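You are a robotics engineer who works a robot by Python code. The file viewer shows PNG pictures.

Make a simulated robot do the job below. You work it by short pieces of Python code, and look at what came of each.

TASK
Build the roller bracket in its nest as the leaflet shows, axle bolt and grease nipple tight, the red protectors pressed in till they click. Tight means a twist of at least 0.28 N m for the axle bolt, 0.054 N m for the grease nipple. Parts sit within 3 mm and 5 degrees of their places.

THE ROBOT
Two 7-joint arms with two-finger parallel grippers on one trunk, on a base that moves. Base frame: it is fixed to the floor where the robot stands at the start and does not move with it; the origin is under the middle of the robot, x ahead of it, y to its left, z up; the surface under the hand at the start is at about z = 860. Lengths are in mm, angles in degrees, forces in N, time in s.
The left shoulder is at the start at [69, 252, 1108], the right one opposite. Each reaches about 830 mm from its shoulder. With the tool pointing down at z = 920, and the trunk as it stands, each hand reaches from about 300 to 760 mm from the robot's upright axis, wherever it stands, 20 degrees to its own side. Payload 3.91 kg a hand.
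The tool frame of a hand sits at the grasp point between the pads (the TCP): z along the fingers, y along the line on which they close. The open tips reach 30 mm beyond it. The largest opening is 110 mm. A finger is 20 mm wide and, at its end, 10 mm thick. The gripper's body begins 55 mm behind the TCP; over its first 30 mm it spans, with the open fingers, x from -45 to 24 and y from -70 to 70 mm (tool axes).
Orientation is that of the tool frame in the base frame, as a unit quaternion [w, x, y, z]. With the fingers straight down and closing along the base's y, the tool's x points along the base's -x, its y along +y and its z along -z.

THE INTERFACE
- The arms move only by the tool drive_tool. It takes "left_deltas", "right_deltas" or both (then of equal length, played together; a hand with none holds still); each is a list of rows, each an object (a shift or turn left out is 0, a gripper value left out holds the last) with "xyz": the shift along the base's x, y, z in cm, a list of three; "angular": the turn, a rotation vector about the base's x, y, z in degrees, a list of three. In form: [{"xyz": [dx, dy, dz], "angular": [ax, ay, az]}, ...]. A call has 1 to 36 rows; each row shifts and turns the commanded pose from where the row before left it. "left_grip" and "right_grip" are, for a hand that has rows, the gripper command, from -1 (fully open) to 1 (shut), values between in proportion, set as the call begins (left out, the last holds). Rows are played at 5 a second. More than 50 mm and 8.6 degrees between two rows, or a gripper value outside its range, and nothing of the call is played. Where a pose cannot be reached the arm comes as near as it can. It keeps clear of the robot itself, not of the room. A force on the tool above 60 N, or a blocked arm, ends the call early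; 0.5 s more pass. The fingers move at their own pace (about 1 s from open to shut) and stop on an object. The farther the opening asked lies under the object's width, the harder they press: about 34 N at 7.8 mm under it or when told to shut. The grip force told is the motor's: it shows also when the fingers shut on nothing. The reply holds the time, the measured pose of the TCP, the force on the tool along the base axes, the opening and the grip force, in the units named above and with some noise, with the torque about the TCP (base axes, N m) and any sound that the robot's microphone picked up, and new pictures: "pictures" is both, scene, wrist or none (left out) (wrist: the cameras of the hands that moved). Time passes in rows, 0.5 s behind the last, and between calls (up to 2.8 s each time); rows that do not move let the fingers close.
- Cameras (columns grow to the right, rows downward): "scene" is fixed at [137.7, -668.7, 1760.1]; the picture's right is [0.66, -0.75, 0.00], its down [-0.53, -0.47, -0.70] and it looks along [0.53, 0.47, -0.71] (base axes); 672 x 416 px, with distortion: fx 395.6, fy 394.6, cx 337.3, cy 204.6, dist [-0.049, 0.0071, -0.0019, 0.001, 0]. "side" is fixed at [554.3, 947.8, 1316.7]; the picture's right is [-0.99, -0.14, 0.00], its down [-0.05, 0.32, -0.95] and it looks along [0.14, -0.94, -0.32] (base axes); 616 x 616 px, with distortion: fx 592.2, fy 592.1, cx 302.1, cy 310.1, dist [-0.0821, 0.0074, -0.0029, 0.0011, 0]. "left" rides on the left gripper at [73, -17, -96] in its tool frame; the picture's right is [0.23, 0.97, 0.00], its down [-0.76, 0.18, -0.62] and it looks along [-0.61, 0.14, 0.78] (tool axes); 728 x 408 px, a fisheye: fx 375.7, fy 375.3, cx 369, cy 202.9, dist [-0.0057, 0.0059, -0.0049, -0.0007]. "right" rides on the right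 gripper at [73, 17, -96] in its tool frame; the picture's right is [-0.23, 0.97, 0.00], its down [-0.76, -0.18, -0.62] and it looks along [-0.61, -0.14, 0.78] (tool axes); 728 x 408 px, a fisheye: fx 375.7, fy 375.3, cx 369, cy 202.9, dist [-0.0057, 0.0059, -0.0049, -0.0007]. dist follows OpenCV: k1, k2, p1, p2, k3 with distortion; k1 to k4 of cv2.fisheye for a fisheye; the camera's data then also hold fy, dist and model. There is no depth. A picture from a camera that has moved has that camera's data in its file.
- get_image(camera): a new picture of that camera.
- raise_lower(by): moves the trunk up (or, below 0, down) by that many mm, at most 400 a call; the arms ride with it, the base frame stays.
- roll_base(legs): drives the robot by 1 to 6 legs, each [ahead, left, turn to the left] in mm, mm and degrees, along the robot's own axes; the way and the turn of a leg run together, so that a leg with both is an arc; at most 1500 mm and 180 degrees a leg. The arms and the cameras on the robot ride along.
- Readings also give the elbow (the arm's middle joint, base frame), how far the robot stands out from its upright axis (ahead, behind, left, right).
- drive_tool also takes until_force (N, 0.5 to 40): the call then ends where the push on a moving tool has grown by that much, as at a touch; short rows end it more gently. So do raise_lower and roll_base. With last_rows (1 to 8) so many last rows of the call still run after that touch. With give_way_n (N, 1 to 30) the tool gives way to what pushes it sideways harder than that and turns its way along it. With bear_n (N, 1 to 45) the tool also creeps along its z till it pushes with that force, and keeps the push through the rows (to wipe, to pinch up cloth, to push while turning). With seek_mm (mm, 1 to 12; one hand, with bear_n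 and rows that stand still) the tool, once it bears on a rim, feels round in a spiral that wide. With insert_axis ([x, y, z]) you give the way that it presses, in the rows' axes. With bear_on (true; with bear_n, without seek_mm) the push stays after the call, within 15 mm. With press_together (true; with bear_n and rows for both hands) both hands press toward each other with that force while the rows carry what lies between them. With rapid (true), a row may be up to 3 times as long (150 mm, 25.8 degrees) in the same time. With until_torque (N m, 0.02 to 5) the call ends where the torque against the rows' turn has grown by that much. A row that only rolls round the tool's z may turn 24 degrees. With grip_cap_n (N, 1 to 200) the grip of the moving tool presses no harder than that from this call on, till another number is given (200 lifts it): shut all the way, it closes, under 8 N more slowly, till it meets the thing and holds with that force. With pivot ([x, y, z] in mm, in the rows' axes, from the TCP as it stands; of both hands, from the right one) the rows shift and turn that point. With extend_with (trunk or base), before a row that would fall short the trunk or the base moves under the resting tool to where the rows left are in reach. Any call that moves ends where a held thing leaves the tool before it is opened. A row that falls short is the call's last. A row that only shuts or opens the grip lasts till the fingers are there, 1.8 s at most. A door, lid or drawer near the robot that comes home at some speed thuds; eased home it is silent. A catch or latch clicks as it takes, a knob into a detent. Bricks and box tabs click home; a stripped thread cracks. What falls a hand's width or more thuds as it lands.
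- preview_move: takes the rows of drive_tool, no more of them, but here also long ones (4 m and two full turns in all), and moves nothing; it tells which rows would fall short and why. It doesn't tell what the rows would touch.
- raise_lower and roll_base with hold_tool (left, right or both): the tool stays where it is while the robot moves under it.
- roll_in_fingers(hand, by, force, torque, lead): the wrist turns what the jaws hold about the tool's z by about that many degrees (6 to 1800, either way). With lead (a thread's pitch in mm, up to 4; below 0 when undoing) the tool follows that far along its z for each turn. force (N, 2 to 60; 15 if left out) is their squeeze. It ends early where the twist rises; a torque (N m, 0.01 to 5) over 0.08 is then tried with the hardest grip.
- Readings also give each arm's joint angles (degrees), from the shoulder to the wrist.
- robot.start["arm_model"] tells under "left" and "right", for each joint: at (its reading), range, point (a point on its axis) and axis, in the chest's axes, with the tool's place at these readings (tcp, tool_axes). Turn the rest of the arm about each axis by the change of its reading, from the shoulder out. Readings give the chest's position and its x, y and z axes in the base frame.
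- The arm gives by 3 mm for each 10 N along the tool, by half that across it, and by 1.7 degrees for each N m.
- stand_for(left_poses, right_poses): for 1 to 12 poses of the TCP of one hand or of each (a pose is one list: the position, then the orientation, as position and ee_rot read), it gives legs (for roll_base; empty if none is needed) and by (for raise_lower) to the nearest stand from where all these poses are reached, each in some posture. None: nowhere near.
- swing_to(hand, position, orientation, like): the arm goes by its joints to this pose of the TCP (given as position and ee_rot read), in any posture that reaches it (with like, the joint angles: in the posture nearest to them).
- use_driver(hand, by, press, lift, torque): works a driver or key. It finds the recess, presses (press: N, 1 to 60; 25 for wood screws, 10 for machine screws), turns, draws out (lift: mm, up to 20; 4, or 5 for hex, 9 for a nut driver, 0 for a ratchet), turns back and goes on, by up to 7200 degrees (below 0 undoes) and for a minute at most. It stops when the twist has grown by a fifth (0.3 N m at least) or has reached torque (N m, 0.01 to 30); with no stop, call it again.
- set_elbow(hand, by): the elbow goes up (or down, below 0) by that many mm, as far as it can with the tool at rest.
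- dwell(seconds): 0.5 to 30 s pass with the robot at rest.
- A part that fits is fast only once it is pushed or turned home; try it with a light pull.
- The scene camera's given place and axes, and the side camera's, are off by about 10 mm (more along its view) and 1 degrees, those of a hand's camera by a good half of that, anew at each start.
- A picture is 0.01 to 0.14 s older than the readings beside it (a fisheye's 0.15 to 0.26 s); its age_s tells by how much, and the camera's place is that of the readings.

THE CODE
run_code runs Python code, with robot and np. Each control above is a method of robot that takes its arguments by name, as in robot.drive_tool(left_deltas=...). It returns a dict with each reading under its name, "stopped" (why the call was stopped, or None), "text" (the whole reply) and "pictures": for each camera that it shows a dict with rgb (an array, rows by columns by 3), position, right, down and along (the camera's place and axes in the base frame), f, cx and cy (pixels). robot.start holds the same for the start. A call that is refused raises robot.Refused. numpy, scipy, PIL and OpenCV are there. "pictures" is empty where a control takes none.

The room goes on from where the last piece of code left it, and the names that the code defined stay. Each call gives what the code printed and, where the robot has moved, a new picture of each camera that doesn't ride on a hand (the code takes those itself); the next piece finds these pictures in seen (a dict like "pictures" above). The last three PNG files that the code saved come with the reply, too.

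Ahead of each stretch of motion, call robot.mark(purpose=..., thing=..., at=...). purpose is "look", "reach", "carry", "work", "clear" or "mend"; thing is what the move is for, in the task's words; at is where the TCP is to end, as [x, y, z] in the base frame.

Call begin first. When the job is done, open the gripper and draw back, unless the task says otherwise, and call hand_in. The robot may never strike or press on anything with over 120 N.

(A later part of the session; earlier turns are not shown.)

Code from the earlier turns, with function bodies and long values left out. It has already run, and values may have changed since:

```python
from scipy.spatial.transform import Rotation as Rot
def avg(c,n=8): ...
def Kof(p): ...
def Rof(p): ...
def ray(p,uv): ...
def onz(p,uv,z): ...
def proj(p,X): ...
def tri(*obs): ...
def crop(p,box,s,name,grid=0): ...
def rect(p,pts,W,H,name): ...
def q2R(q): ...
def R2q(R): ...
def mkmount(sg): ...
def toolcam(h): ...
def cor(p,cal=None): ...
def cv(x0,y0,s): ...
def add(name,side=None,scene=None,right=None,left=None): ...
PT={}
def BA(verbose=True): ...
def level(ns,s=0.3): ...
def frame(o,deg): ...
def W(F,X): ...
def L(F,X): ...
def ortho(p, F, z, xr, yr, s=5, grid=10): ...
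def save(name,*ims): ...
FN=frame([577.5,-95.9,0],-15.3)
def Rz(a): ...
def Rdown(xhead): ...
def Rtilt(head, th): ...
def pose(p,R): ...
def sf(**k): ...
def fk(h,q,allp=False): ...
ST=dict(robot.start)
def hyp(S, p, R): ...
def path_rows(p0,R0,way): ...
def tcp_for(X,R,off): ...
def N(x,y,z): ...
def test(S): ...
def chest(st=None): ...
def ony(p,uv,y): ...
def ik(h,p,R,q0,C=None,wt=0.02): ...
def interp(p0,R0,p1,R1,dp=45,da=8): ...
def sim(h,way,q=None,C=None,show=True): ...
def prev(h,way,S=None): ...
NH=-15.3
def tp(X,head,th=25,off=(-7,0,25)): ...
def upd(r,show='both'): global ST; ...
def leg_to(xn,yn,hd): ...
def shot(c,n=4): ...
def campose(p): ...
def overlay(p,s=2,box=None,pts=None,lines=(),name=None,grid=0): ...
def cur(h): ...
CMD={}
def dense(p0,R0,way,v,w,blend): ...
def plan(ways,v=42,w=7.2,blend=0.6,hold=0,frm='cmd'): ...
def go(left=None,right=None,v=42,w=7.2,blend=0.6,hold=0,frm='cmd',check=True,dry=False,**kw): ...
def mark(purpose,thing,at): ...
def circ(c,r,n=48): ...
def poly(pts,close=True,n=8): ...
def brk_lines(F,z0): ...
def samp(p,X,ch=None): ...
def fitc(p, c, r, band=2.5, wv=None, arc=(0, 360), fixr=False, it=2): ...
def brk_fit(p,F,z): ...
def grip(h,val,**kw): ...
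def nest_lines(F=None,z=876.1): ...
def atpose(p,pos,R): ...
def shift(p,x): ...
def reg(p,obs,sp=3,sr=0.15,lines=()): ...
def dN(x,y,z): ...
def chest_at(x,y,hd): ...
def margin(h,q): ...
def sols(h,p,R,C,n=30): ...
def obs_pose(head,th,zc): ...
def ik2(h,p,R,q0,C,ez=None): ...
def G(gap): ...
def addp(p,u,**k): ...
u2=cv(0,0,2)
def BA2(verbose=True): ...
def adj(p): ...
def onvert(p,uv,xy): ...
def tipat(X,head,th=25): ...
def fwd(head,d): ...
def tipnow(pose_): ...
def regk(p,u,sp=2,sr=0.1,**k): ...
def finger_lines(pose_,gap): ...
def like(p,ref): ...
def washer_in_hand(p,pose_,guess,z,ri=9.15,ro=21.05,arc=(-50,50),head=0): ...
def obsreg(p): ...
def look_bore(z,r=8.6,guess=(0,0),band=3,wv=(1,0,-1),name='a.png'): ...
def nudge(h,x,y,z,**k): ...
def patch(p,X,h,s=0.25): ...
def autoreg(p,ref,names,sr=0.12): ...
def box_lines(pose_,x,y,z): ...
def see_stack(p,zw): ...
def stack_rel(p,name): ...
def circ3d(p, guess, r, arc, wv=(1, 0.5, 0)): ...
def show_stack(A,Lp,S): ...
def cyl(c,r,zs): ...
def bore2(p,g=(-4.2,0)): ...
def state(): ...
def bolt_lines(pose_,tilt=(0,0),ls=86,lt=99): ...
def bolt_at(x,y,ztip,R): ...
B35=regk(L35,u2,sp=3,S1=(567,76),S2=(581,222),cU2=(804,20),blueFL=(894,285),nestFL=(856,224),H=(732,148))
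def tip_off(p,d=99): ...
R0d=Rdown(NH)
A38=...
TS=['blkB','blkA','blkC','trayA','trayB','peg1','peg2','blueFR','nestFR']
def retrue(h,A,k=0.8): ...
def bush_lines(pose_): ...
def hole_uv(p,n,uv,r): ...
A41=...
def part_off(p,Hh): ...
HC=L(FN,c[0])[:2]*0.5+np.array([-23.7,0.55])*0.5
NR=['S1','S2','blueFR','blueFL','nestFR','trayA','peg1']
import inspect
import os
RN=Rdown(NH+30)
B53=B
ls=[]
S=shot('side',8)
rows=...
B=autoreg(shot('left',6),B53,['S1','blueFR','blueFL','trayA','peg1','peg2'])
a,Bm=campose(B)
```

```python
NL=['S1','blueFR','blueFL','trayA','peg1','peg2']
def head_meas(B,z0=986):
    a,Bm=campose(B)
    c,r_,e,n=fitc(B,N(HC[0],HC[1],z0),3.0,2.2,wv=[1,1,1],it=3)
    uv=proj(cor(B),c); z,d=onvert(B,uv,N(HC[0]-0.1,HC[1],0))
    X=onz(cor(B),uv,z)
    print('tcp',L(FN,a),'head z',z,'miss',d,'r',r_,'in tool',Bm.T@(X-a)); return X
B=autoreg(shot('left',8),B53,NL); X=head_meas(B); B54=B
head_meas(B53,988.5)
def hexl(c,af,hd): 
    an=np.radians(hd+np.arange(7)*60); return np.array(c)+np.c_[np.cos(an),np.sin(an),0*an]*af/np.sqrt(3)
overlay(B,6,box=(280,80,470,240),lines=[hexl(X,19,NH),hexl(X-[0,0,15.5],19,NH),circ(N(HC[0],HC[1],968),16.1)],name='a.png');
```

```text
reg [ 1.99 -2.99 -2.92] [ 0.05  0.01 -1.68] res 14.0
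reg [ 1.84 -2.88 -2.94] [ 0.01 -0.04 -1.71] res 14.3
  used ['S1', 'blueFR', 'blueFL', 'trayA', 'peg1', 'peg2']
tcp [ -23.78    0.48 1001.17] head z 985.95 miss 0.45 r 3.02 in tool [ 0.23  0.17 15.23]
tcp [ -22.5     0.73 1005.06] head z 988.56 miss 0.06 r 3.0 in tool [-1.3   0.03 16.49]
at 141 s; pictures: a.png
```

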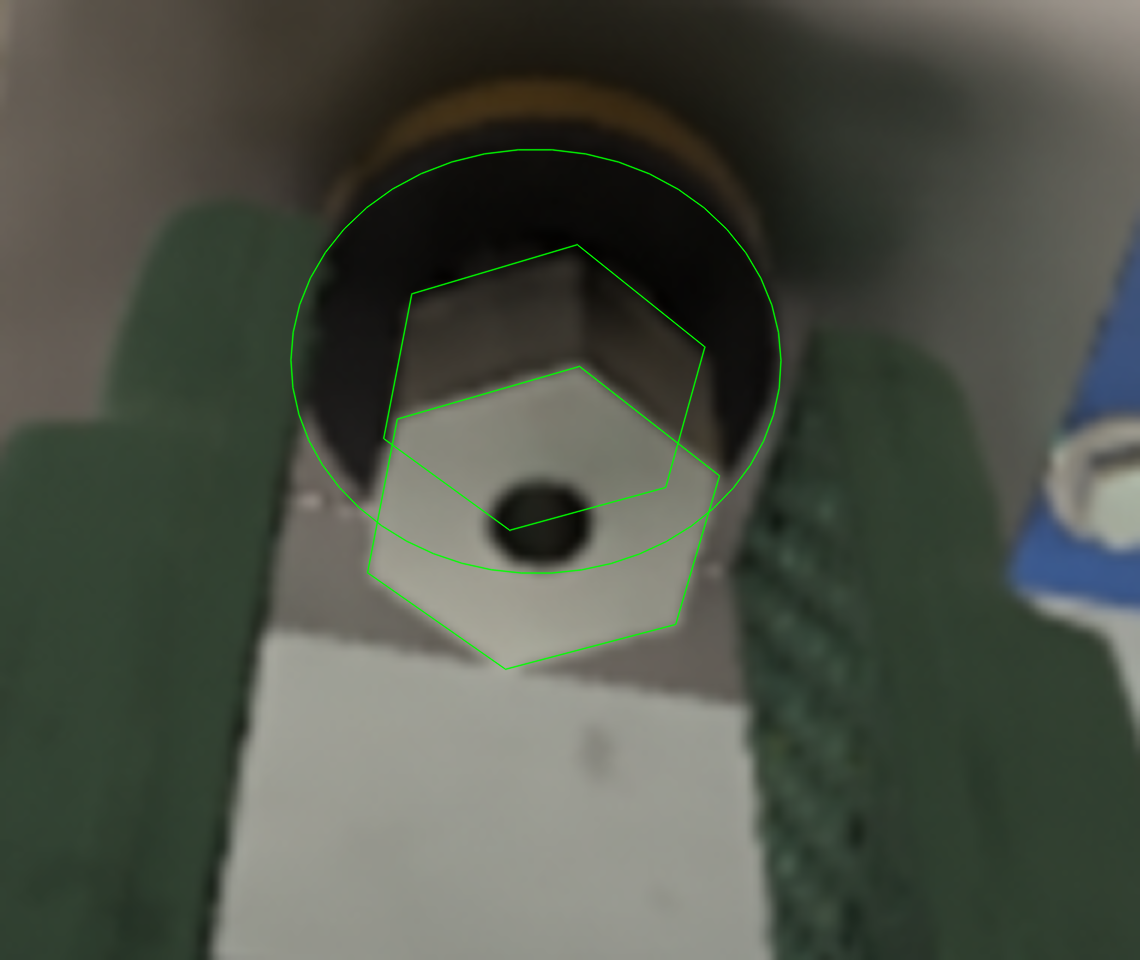

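```python
mark('work','axle bolt',N(-23.6,0.6,1001))
upd(robot.drive_tool(left_deltas=[{'xyz':[0,0,0.2]}]),'left')
r=upd(robot.roll_in_fingers(hand='left',by=1080,force=20,torque=0.42,lead=1.75),'left')
print(r['text'])
B=shot('left',6); overlay(B,2,pts=list(PT),name='a.png');
```

```text
t 141.0 stopped: None {"left joints allow a turn about the tool's z of": [250.0, -110.0]}
  left N [ -23.23    1.94 1004.9 ] F [0.0, 0.3, 1.2] M [-0.02, 0.03, -0.02] gap 29.6 0.0 q [136, 33, -94, 110, -76, 90, 77]
t 179.5 stopped: None {'left_mean force': [-0.08, -0.16, -0.05], 'right_mean force': [-0.23, -0.33, 0.14], 'fingers rolled': 1080.0, 'strokes': 7}
  left N [ -23.64    1.52 1000.2 ] F [-0.8, -0.6, 0.3] M [-0.01, 0.0, 0.0] gap 29.9 0.0 q [110, 29, -64, 110, -90, 113, -100]
time_s: 179.5
left_position: [555.1, -88.2, 1000.2]
left_ee_rot: [-0.006, 0.136, 0.991, -0.003]
left_wrist_force: [-0.8, -0.6, 0.3]
left_mean force: [-0.08, -0.16, -0.05]
left_moment: [-0.01, 0.0, 0.0]
left_finger_gap: 29.9
left_finger_force: 0.0
left_joint angles: [109.9, 28.6, -63.6, 110.1, -90.0, 112.8, -100.5]
left_elbow: [553.5, 198.1, 1070.6]
right_position: [549.3, -352.9, 944.6]
right_ee_rot: [0.002, 0.992, 0.128, 0.001]
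right_wrist_force: [0.0, -0.1, 1.0]
right_mean force: [-0.23, -0.33, 0.14]
right_moment: [-0.03, 0.0, 0.0]
right_finger_gap: 42.3
right_finger_force: 0.1
right_joint angles: [119.8, 33.0, -85.7, 99.0, 90.8, -94.5, -144.2]
right_elbow: [332.7, -568.1, 1110.1]
trunk travel left (down, up): [-370.0, 144.0]
robot x, y, heading: [85.5, -78.5, -15.3]
stands out: [614.0, 301.0, 460.0, 474.0]
chest position: [137.7, -92.8, 1115.3]
chest axes: [[0.8398, -0.2333, -0.4902], [0.2677, 0.9635, 0.0], [0.4723, -0.1312, 0.8716]]
fingers rolled: 1080.0
strokes: 7
at 180 s; pictures: scene, side, a.png
```

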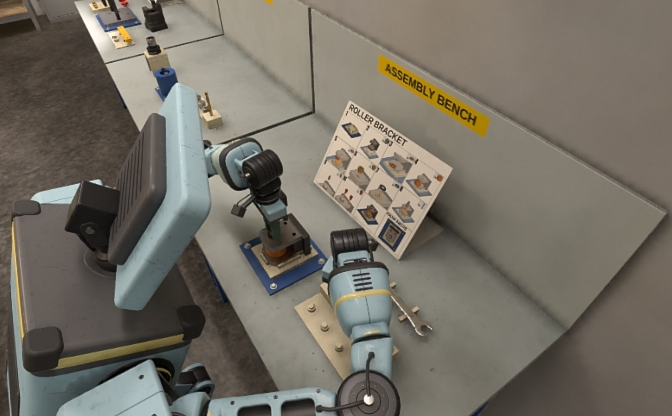

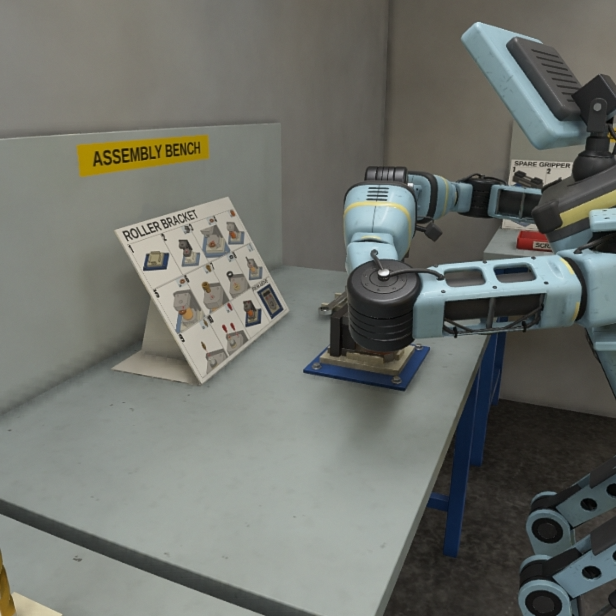

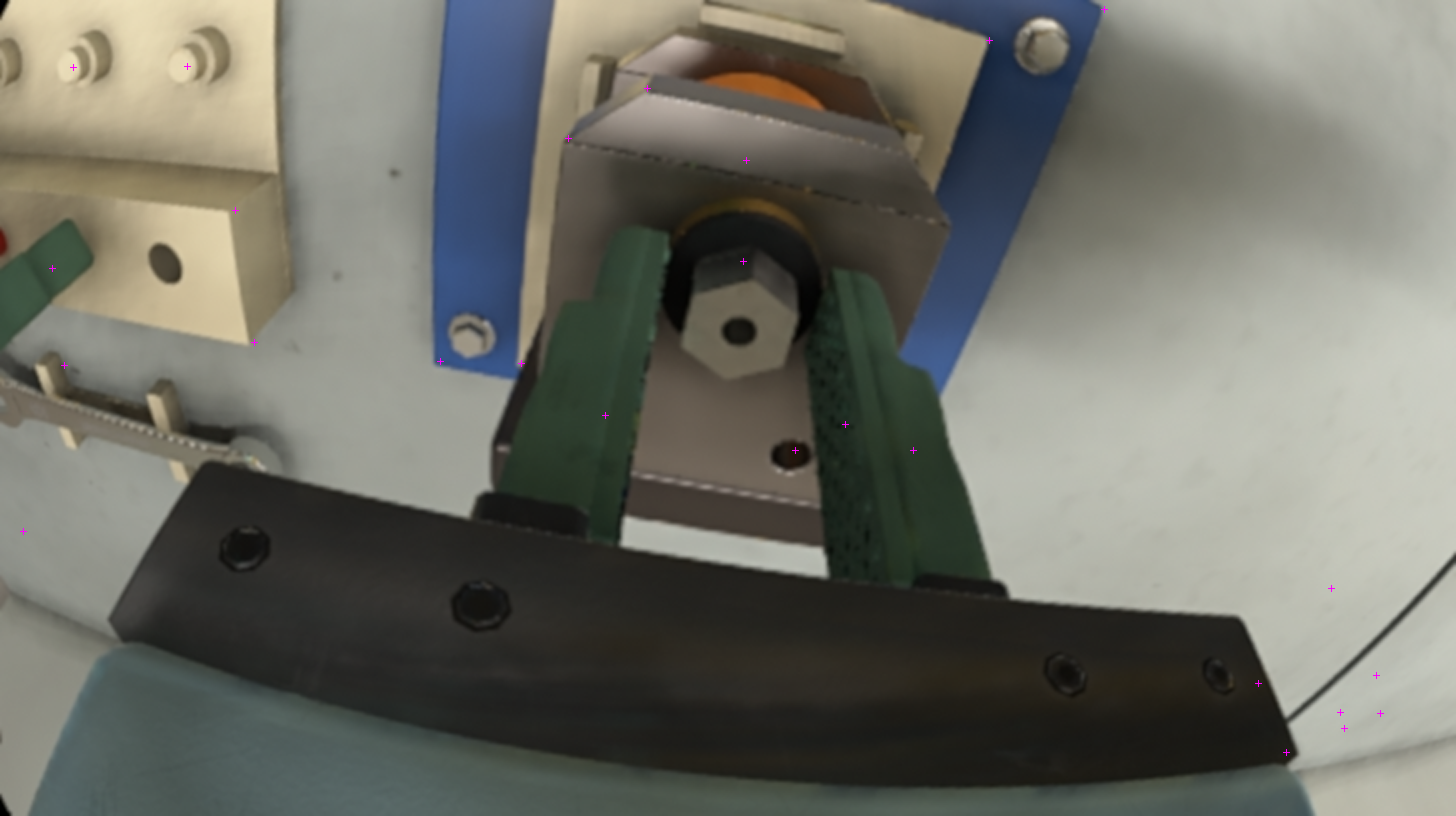

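```python
B=regk(shot('left',8),None) if False else shot('left',8)
overlay(B,4,box=(200,0,570,250),pts=['blueFL','nestFL','blueBR','S2','cU1','cU2','nestBR'],name='a.png',grid=0)
Bq=autoreg(B,A41,['S2','blueFL','peg1','peg2','blkA','blkB','nestFL','cU2'])
X=head_meas(Bq,982)
overlay(Bq,6,box=(280,80,470,240),lines=[hexl(X,19,NH),hexl(X-[0,0,14],19,NH),circ(N(HC[0],HC[1],968),16.1)],name='b.png');
```

```text
reg [-0.89  0.55 -0.58] [ 0.01  0.   -0.  ] res 0.2
reg [-0.89  0.55 -0.58] [ 0.  0. -0.] res 0.2
  used ['S2', 'peg2']
tcp [ -24.58    0.67 1001.11] head z 982.81 miss 0.01 r 3.1 in tool [-1.15  0.29 18.28]
at 180 s; pictures: a.png, b.png
```

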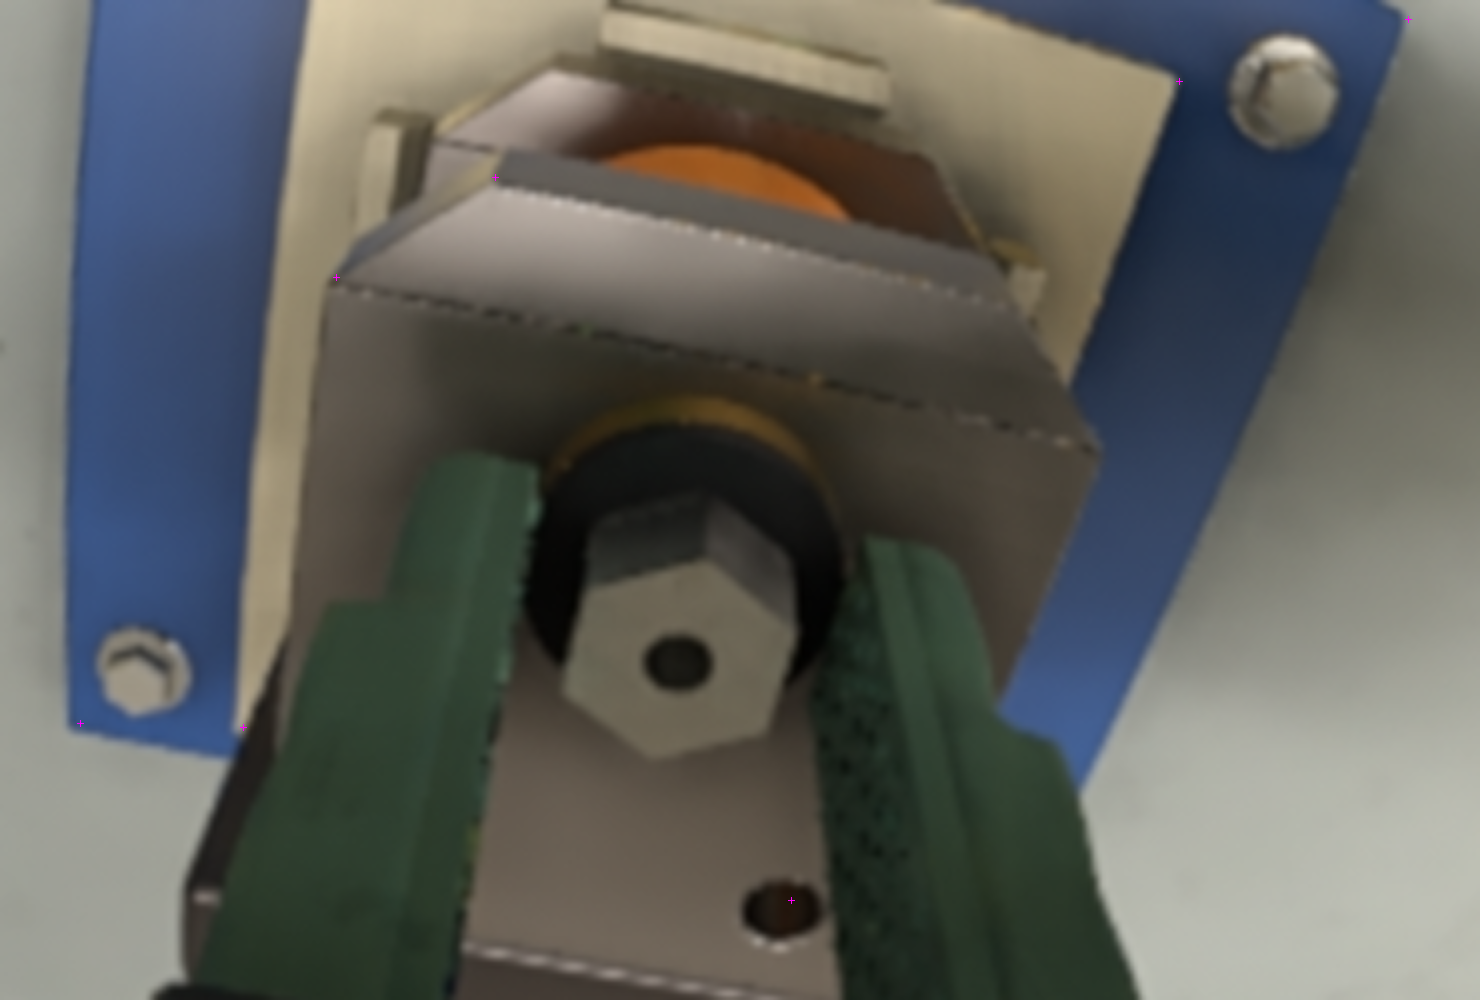

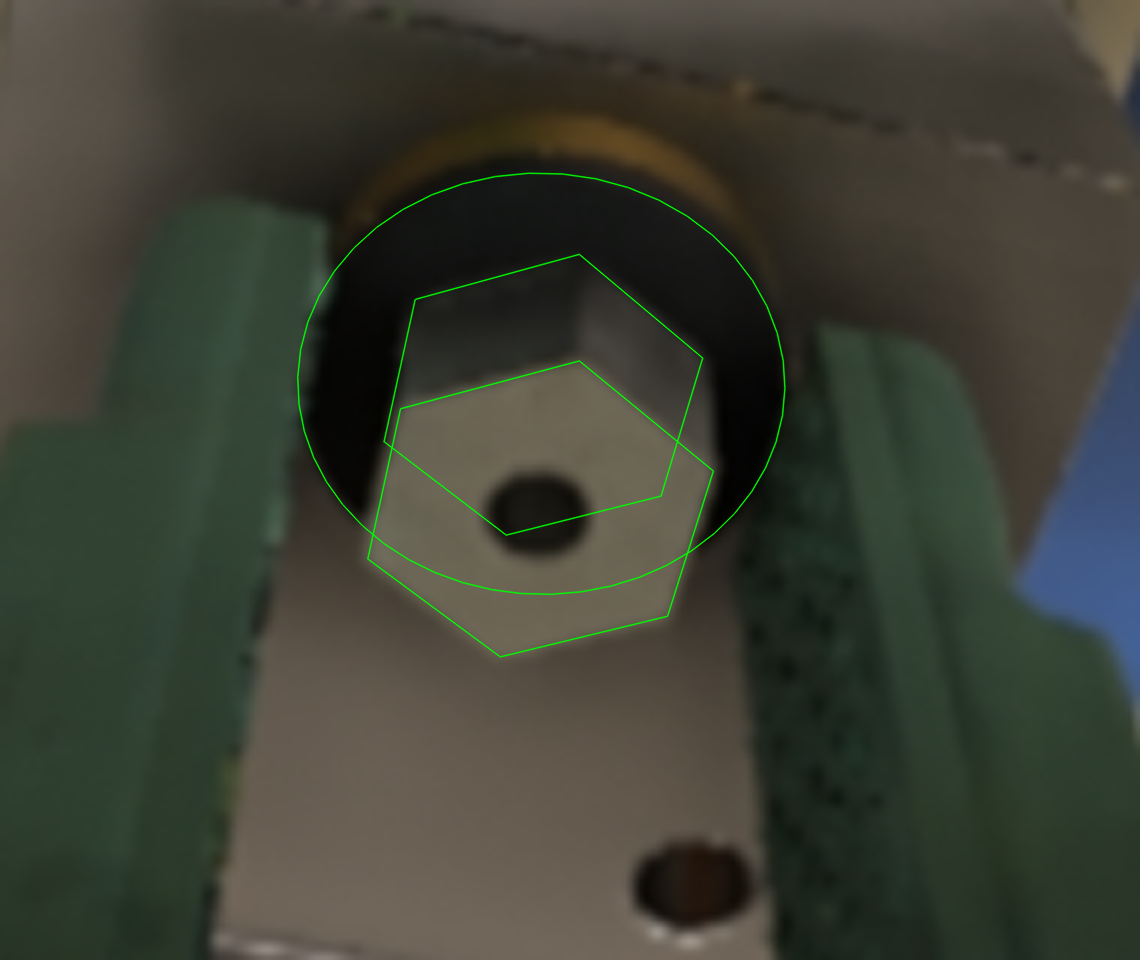

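```python
r=upd(robot.roll_in_fingers(hand='left',by=720,force=20,torque=0.42,lead=1.2),'left')
print(r['text'][-400:]); print(r['left_elbow'])
B=shot('left',6); overlay(B,2,pts=list(PT),name='a.png');
```

```text
t 198.3 stopped: the twist at the wrist rose to the torque asked for {'left_mean force': [0.04, 0.11, 0.44], 'right_mean force': [0.13, 0.02, 0.12], 'fingers rolled': 130.0, 'strokes': 4}
  left N [-22.43   1.64 999.4 ] F [-0.9, 0.4, 0.2] M [0.01, 0.0, -0.02] gap 30.6 0.0 q [109, 28, -63, 110, -91, 114, 11]
5, -144.2]
right_elbow: [332.7, -568.1, 1110.1]
trunk travel left (down, up): [-370.0, 144.0]
robot x, y, heading: [85.5, -78.5, -15.3]
stands out: [614.0, 301.0, 459.0, 474.0]
chest position: [137.7, -92.9, 1115.3]
chest axes: [[0.8398, -0.2333, -0.4902], [0.2677, 0.9635, 0.0], [0.4723, -0.1312, 0.8716]]
fingers rolled: 130.0
strokes: 4
stopped: the twist at the wrist rose to the torque asked for
[552.1, 194.8, 1063.8]
at 198 s; pictures: scene, side, a.png
```

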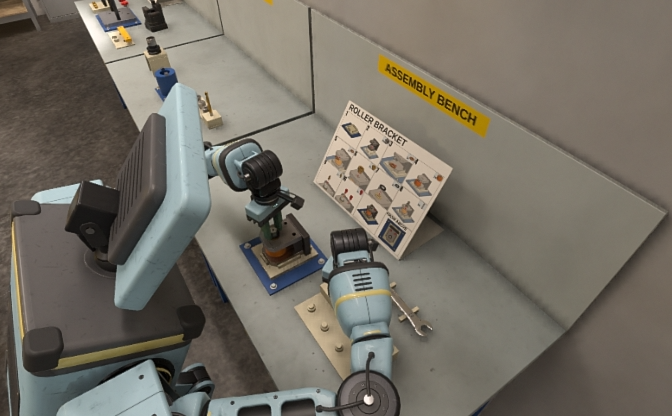

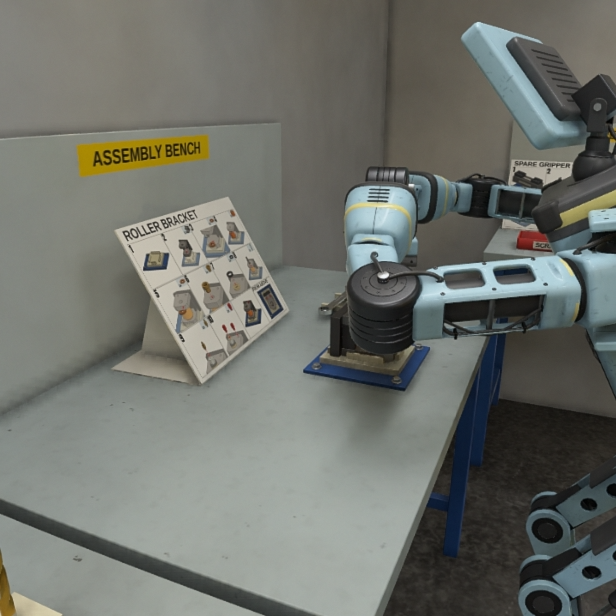

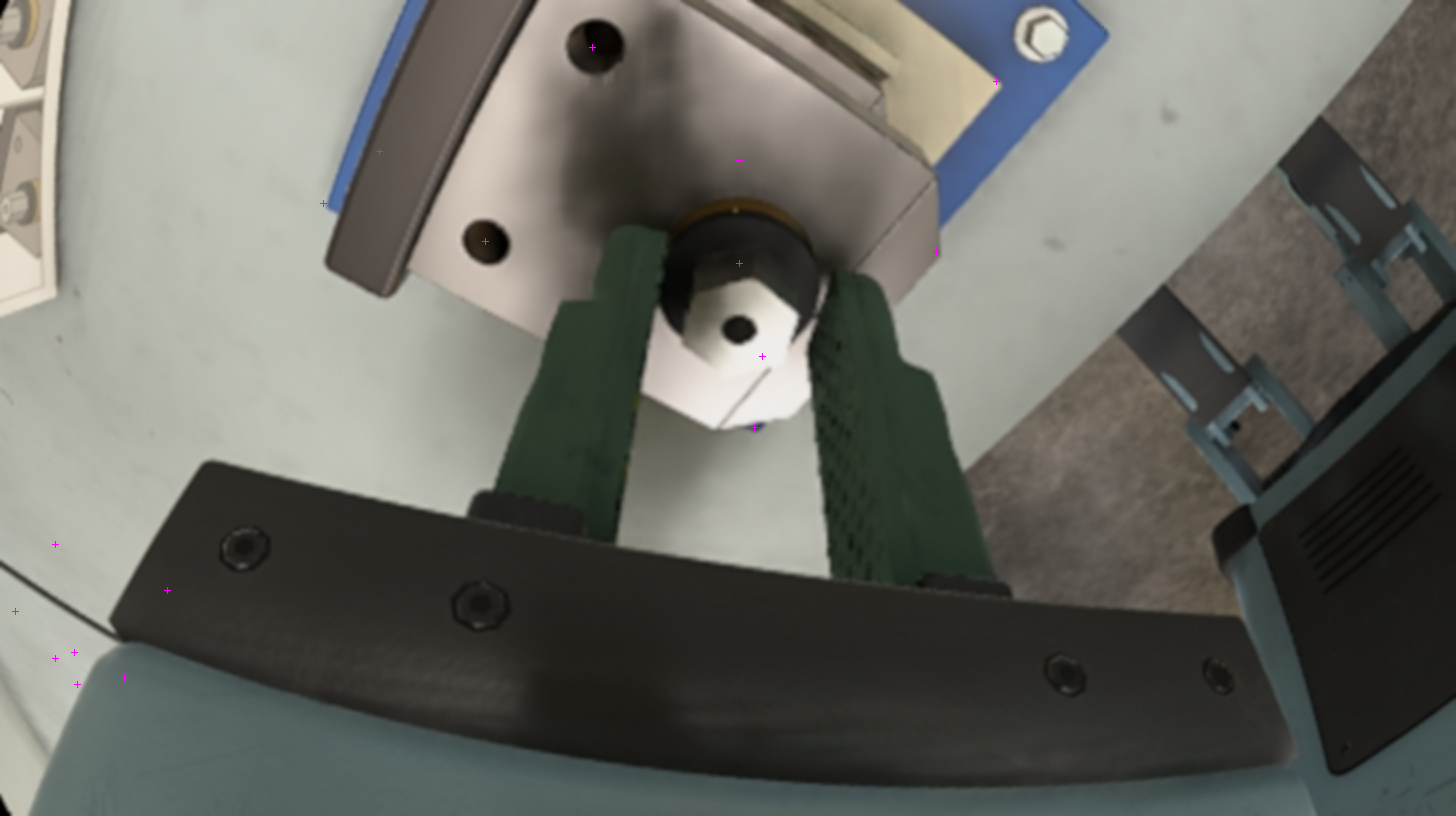

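```python
B=shot('left',8)
Bq=autoreg(B,B35,['S1','S2','cU2','nestFR','blueFR','blueBL']); X=head_meas(Bq,982); B55=Bq
Bk=regk(B,u2,sp=3,S1=hole_uv(B,'S1',u2(595,47),5.1),S2=hole_uv(B,'S2',u2(486,242),5.1),nestFR=(1002,86),blueFR=(1110,34),blueBL=(326,207)); X=head_meas(Bk,982)
for n in ('S1','S2'):
    c=fitc(Bk,PT[n],5.1,1.5,wv=(1,1,1)); print(n,L(FN,c[0]),c[1:],L(FN,PT[n]))
overlay(Bk,6,box=(280,80,470,240),lines=[circ(X,3),circ(N(HC[0],HC[1],968),16.1),circ(N(HC[0],HC[1],964.1),16.1)[0:0+49],circ(N(HC[0],HC[1],957.7),16.1)],name='a.png')
A=autoreg(shot('right',8),A38,TS); A56=A
print(L(FN,campose(A)[0]))
nb=PT['nip'].copy()
overlay(A,12,box=(345,110,415,185),pts=['nip'],lines=[hexl([nb[0],nb[1],899],11,NH+30),hexl([nb[0],nb[1],907],11,NH+30)],name='b.png')
crop(A,(345,110,415,185),12,'c.png');
```

```text
reg [ 0.54 -0.09 -0.03] [-0. -0. -0.] res 0.1
reg [ 0.69  0.85 -1.5 ] [-0.   -0.    0.01] res 0.4
  used ['S1', 'S2']
tcp [-22.9    1.18 999.31] head z 982.09 miss 0.73 r 3.02 in tool [-0.1   0.04 17.22]
reg [-0.02  0.74 -1.48] [-0.16 -0.27  0.06] res 2.7
tcp [-23.17   0.91 999.02] head z 981.58 miss 0.42 r 3.01 in tool [-0.24  0.07 17.44]
S1 [ 24.69 -23.39 957.83] (5.35, 0.05, 90) [ 24.51 -23.21 957.83]
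S2 [ 24.97  24.53 957.98] (5.24, 0.05, 90) [ 24.71  24.8  957.98]
reg [ 1.28  0.55 -1.62] [0.08 0.02 0.17] res 3.4
reg [ 1.83  0.13 -1.56] [0.1  0.1  0.08] res 4.1
  used ['blkB', 'blkA', 'trayA', 'peg1', 'peg2', 'blueFR', 'nestFR']
[  41.37 -254.1   943.29]
at 198 s; pictures: a.png, b.png, c.png
```

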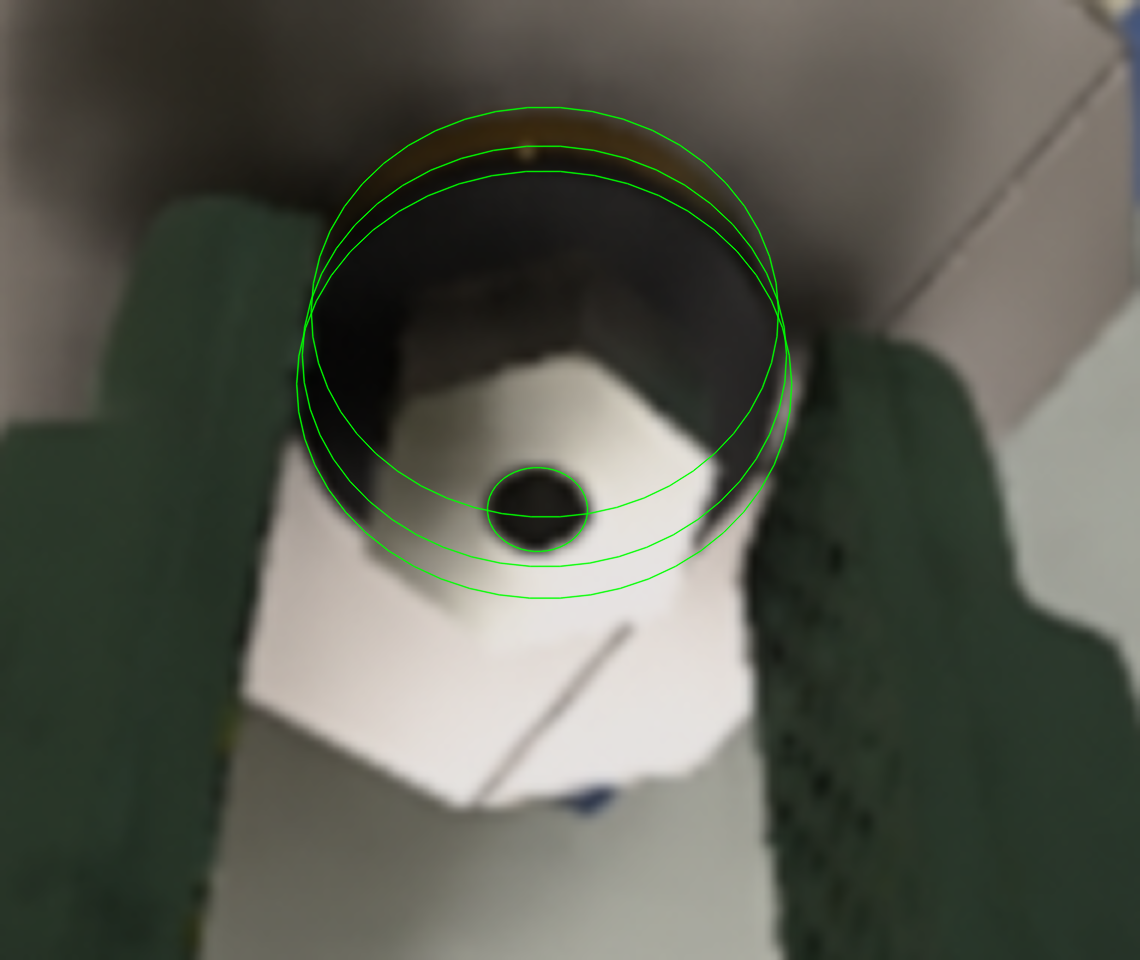

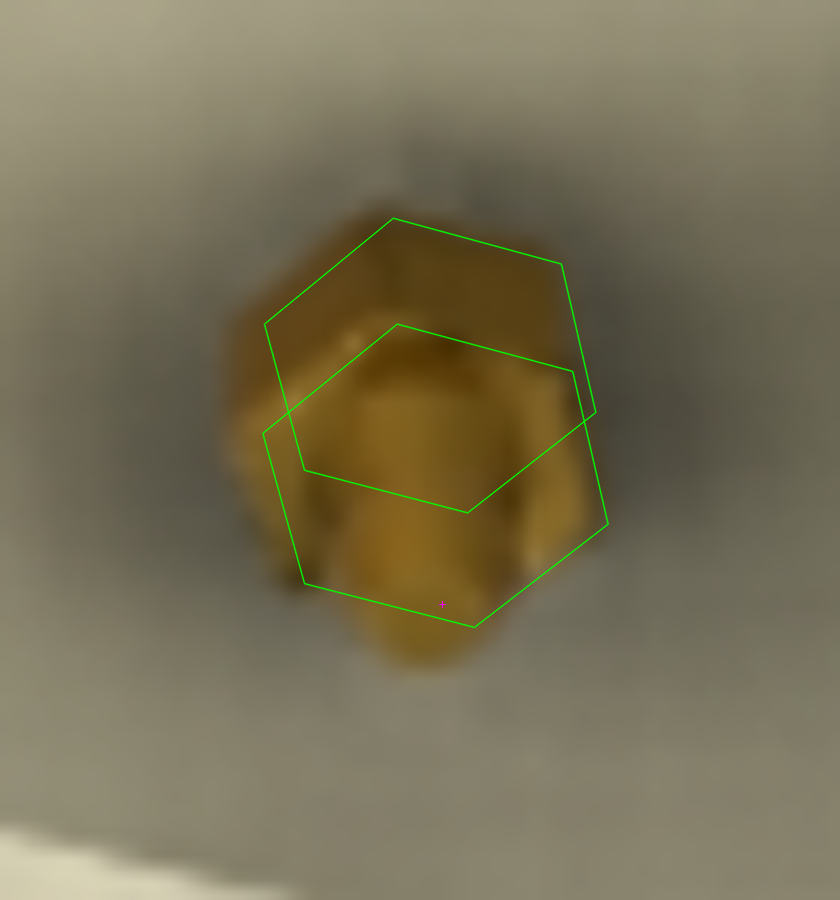

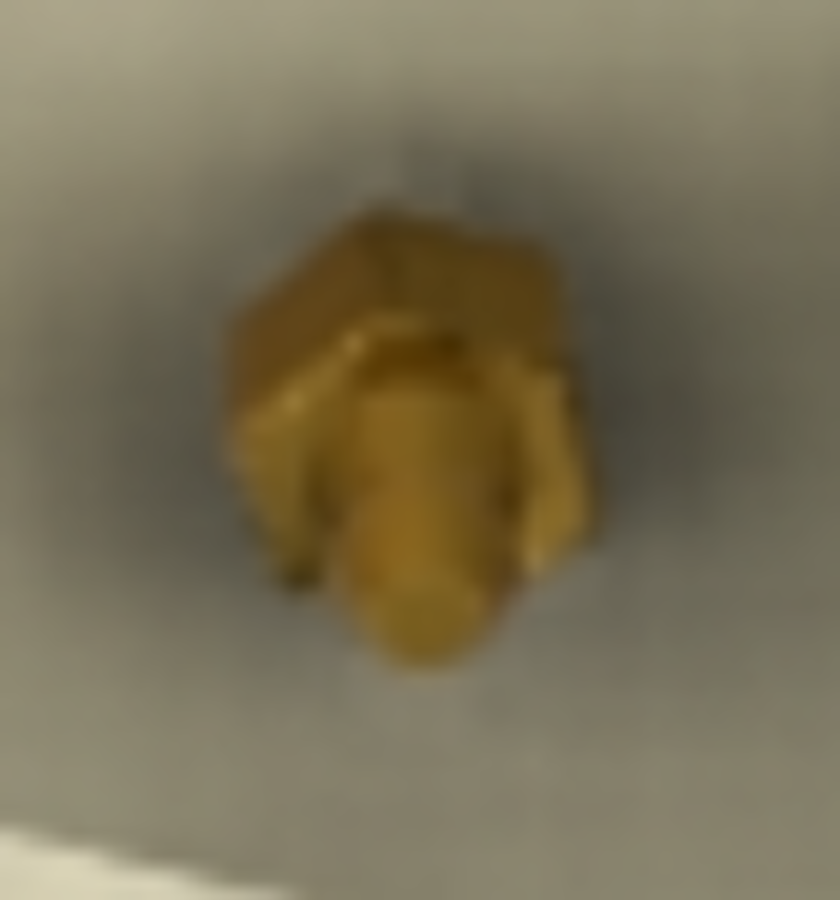

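```python
ZB=981.7
a,Bm=campose(A); nb=onz(cor(A),(345+411.5/12-.5,110+358.5/12-.5),899); nt=Bm.T@(nb-a); print(L(FN,nb),nt)
p0,Rl=cur('left'); CMD.pop('left',None)
lw=[(p0+dN(0,0,10),Rl),(p0+dN(0,0,32),Rl),(N(-10,205,1050),R0d)]
# commanded vs. actual: aim at the measured place, half of the standing error kept
err=CMD['right'][0]-a; print('cmd-actual',FN[1].T@err)
tg=nb+np.array([0,0,31.0])+0.4*err
rw=[(tg+[0,0,6],RN),(tg,RN)]
mark('reach','grease nipple',tg)
go(left=lw,right=rw,v=34,hold=3,right_grip=G(24))
A=autoreg(shot('right',8),A56,TS); a,Bm=campose(A); print(L(FN,a),Bm.T@(nb-a), ST['left_elbow'])
overlay(A,8,box=(310,100,450,210),lines=[hexl(nb,11.6,NH+30),hexl(nb+[0,0,8],11.6,NH+30)],name='b.png');
```

```text
[  42.23 -254.52  899.  ] [ 0.45  0.76 44.29]
cmd-actual [ 0.66 -1.23  2.71]
t 201.6 stopped: None {'left_mean force': [0.24, 0.35, 0.01], 'right_mean force': [-0.85, 0.9, 1.65], "left joints allow a turn about the tool's z of": [220.0, -120.0], "right joints allow a turn about the tool's z of": [310.0, -20.0]}
  left N [ -10.84  204.49 1049.4 ] F [-0.5, 0.3, 0.1] M [0.03, -0.02, 0.01] gap 30.6 0.2 q [132, 60, -82, 109, -78, 105, 51]
  right N [  40.75 -254.67  928.8 ] F [-1.0, 1.8, 0.7] M [0.04, 0.04, -0.03] gap 24.0 0.0 q [118, 33, -86, 99, 90, -93, -144]
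   n 16 off [-0.84 -0.51 -0.6 ] [-0.24  0.08  0.24]
   n 16 off [-1.75  0.34 -2.28] [-0.06 -0.15  0.  ]
reg [ 0.34  1.21 -2.6 ] [0.09 0.05 0.03] res 1.1
reg [ 0.35  1.23 -2.56] [0.1  0.04 0.04] res 1.4
  used ['blkB', 'blkA', 'trayA', 'peg1', 'blueFR', 'nestFR']
[  41.31 -252.97  928.73] [-0.07  1.79 29.73] [475.4, 363.3, 1152.1]
at 202 s; pictures: scene, side, b.png
```

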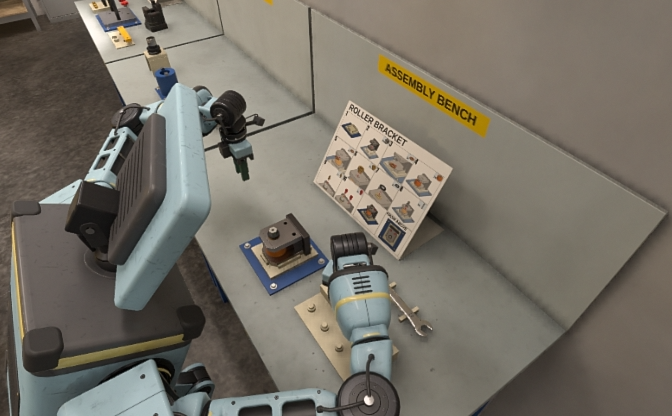

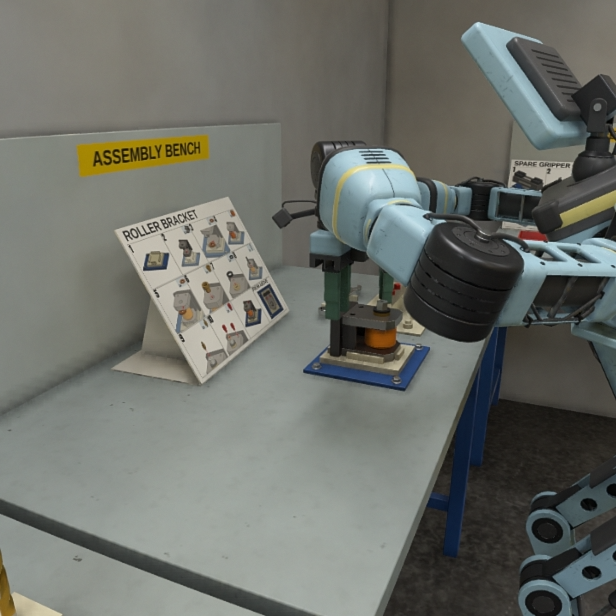

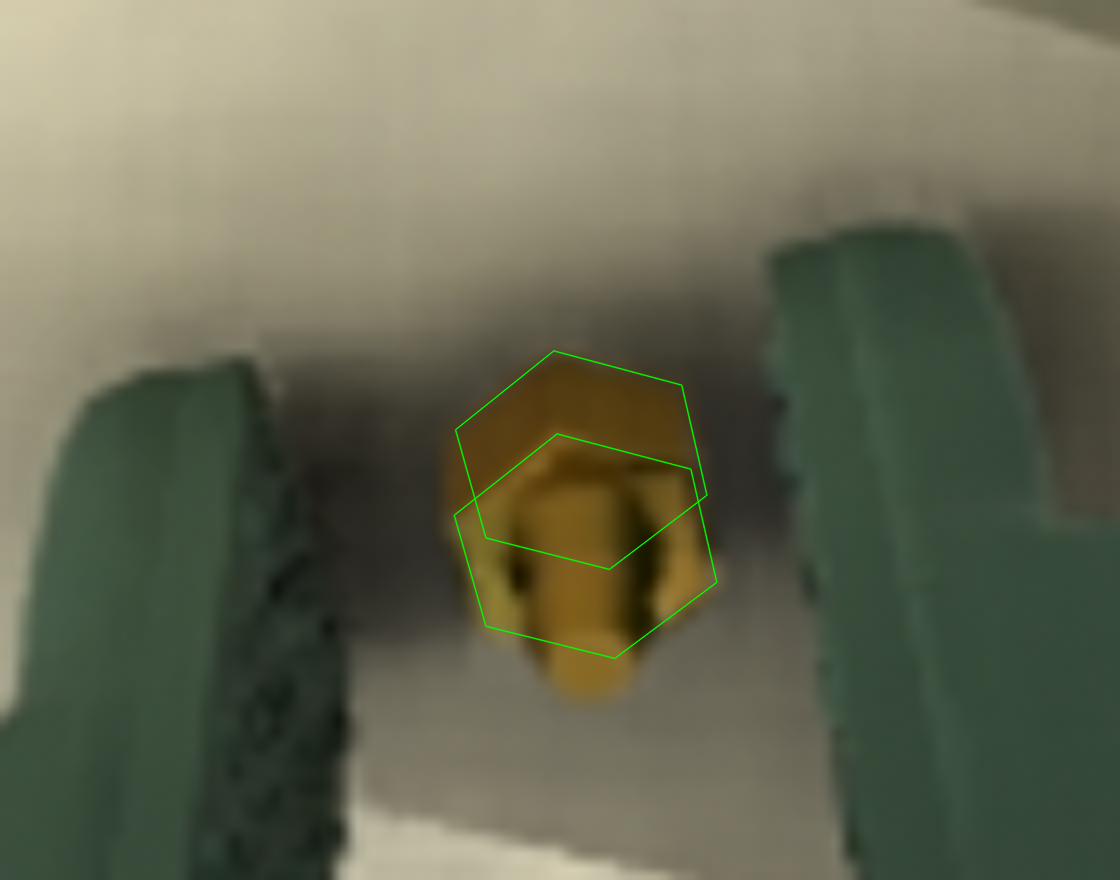

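```python
A57=A
nudge('right',0.6,-1.2,1.4,hold=2)
A=autoreg(shot('right',8),A57,TS); a,Bm=campose(A); nt=Bm.T@(nb-a); print(L(FN,a),nt)
if abs(nt[1])<1.2 and abs(nt[0])<1.0 and 30.2<nt[2]<32.5:
    grip('right',1,grip_cap_n=20)
    A=autoreg(shot('right',8),A57,TS); a,Bm=campose(A); nt=Bm.T@(nb-a); print(L(FN,a),nt)
overlay(A,8,box=(310,100,450,210),lines=[hexl(nb,11.8,NH+30),hexl(nb+[0,0,8],11.8,NH+30)],name='b.png');
```

```text
t 202.3 stopped: None {'left_mean force': [-0.06, -0.26, 0.15], 'right_mean force': [0.09, 0.52, 0.19], "right joints allow a turn about the tool's z of": [310.0, -20.0]}
  right N [  40.97 -255.13  929.6 ] F [-0.9, 1.1, 0.2] M [0.02, 0.02, -0.03] gap 23.9 0.1 q [118, 33, -86, 99, 90, -93, -144]
   n 3 off [-2.12  1.08 -2.88] [-0.17 -0.19  0.  ]
reg [-0.11  1.16 -3.63] [ 0.13  0.14 -0.03] res 4.1
reg [-0.14  1.12 -3.66] [ 0.15  0.13 -0.01] res 4.6
  used ['blkB', 'blkA', 'blkC', 'trayA', 'peg1', 'peg2', 'blueFR', 'nestFR']
[  41.23 -254.21  927.62] [ 0.67  0.74 28.63]
at 202 s; pictures: scene, side, b.png
```

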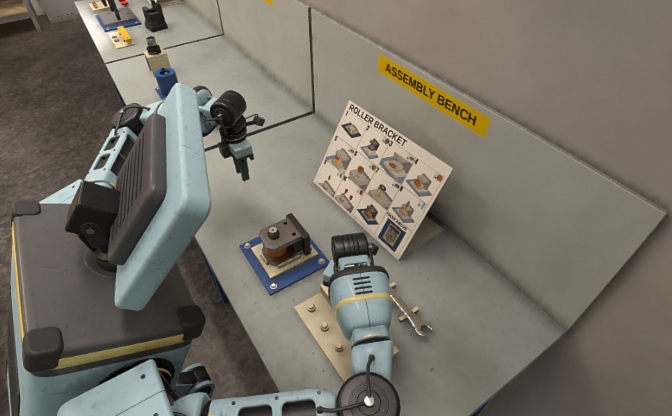

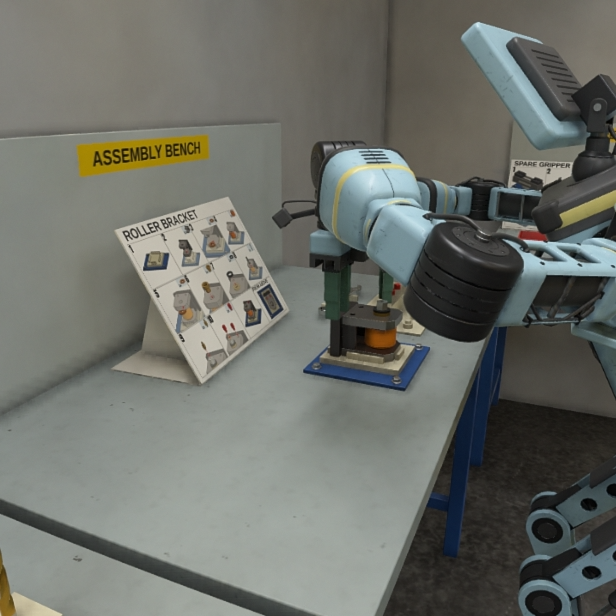

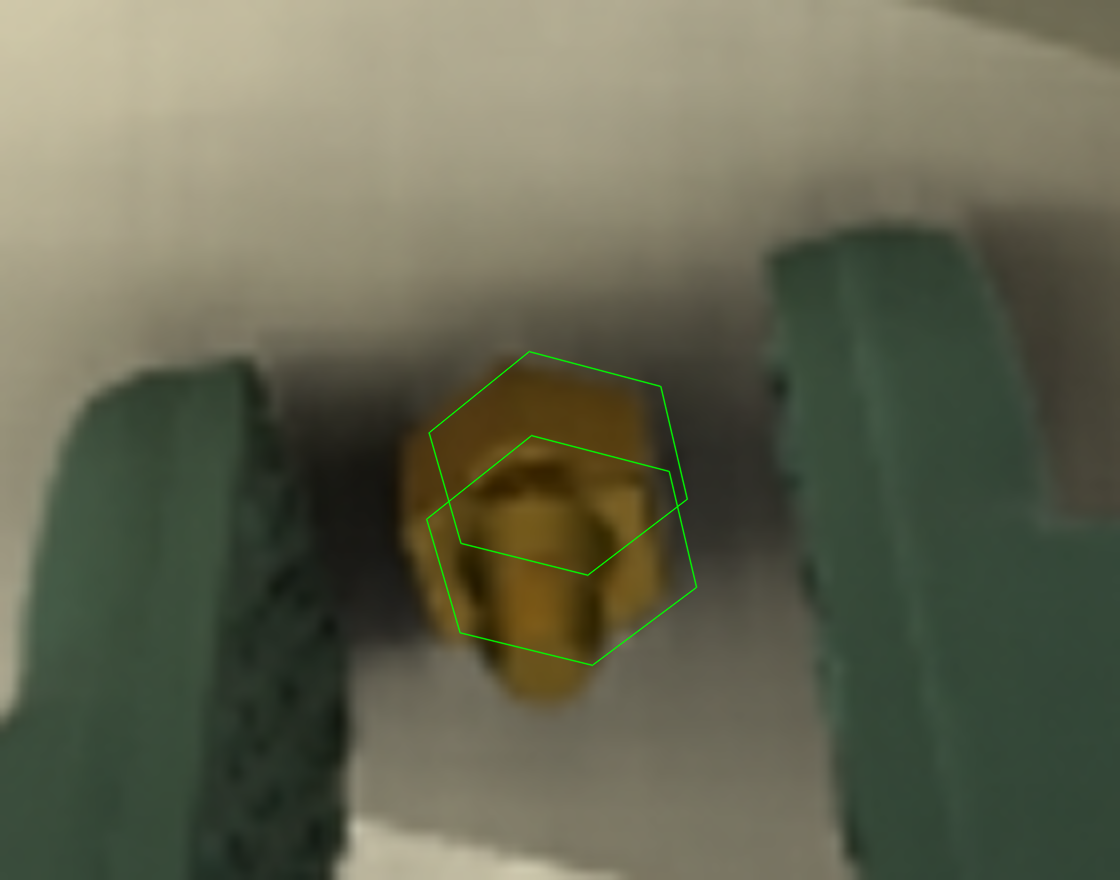

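```python
T2=['blkB','blkA','trayA','peg1','blueFR','nestFR']
A=autoreg(shot('right',8),A57,T2); a,Bm=campose(A); nt=Bm.T@(nb-a); print(L(FN,a),nt)
grip('right',1,grip_cap_n=20)
A=autoreg(shot('right',8),A57,T2); a,Bm=campose(A); nt=Bm.T@(nb-a); print(L(FN,a),nt); A58=A
overlay(A,8,box=(310,100,450,210),lines=[hexl(nb,11.8,NH+30),hexl(nb+[0,0,8],11.8,NH+30)],name='b.png');
```

```text
reg [ 0.82  0.62 -1.9 ] [0.05 0.03 0.04] res 0.8
reg [ 0.83  0.51 -1.76] [0.05 0.02 0.03] res 0.7
  used ['blkB', 'blkA', 'trayA', 'peg1', 'blueFR', 'nestFR']
[  42.44 -255.    929.38] [-0.03 -0.62 30.38]
t 203.6 stopped: None {'left_mean force': [-0.22, -0.11, 0.06], 'right_mean force': [0.07, -0.24, 0.14], "right joints allow a turn about the tool's z of": [310.0, -20.0]}
  right N [  40.9  -255.25  929.8 ] F [0.0, 0.3, 0.1] M [-0.01, 0.02, 0.0] gap 11.1 16.4 q [118, 33, -86, 99, 90, -93, -144]
reg [ 0.84  0.46 -1.91] [0.05 0.03 0.02] res 0.7
reg [ 0.78  0.54 -1.89] [0.03 0.03 0.02] res 0.7
  used ['blkB', 'blkA', 'trayA', 'peg1', 'blueFR', 'nestFR']
[  42.37 -254.98  929.47] [ 0.03 -0.57 30.46]
at 204 s; pictures: scene, side, b.png
```

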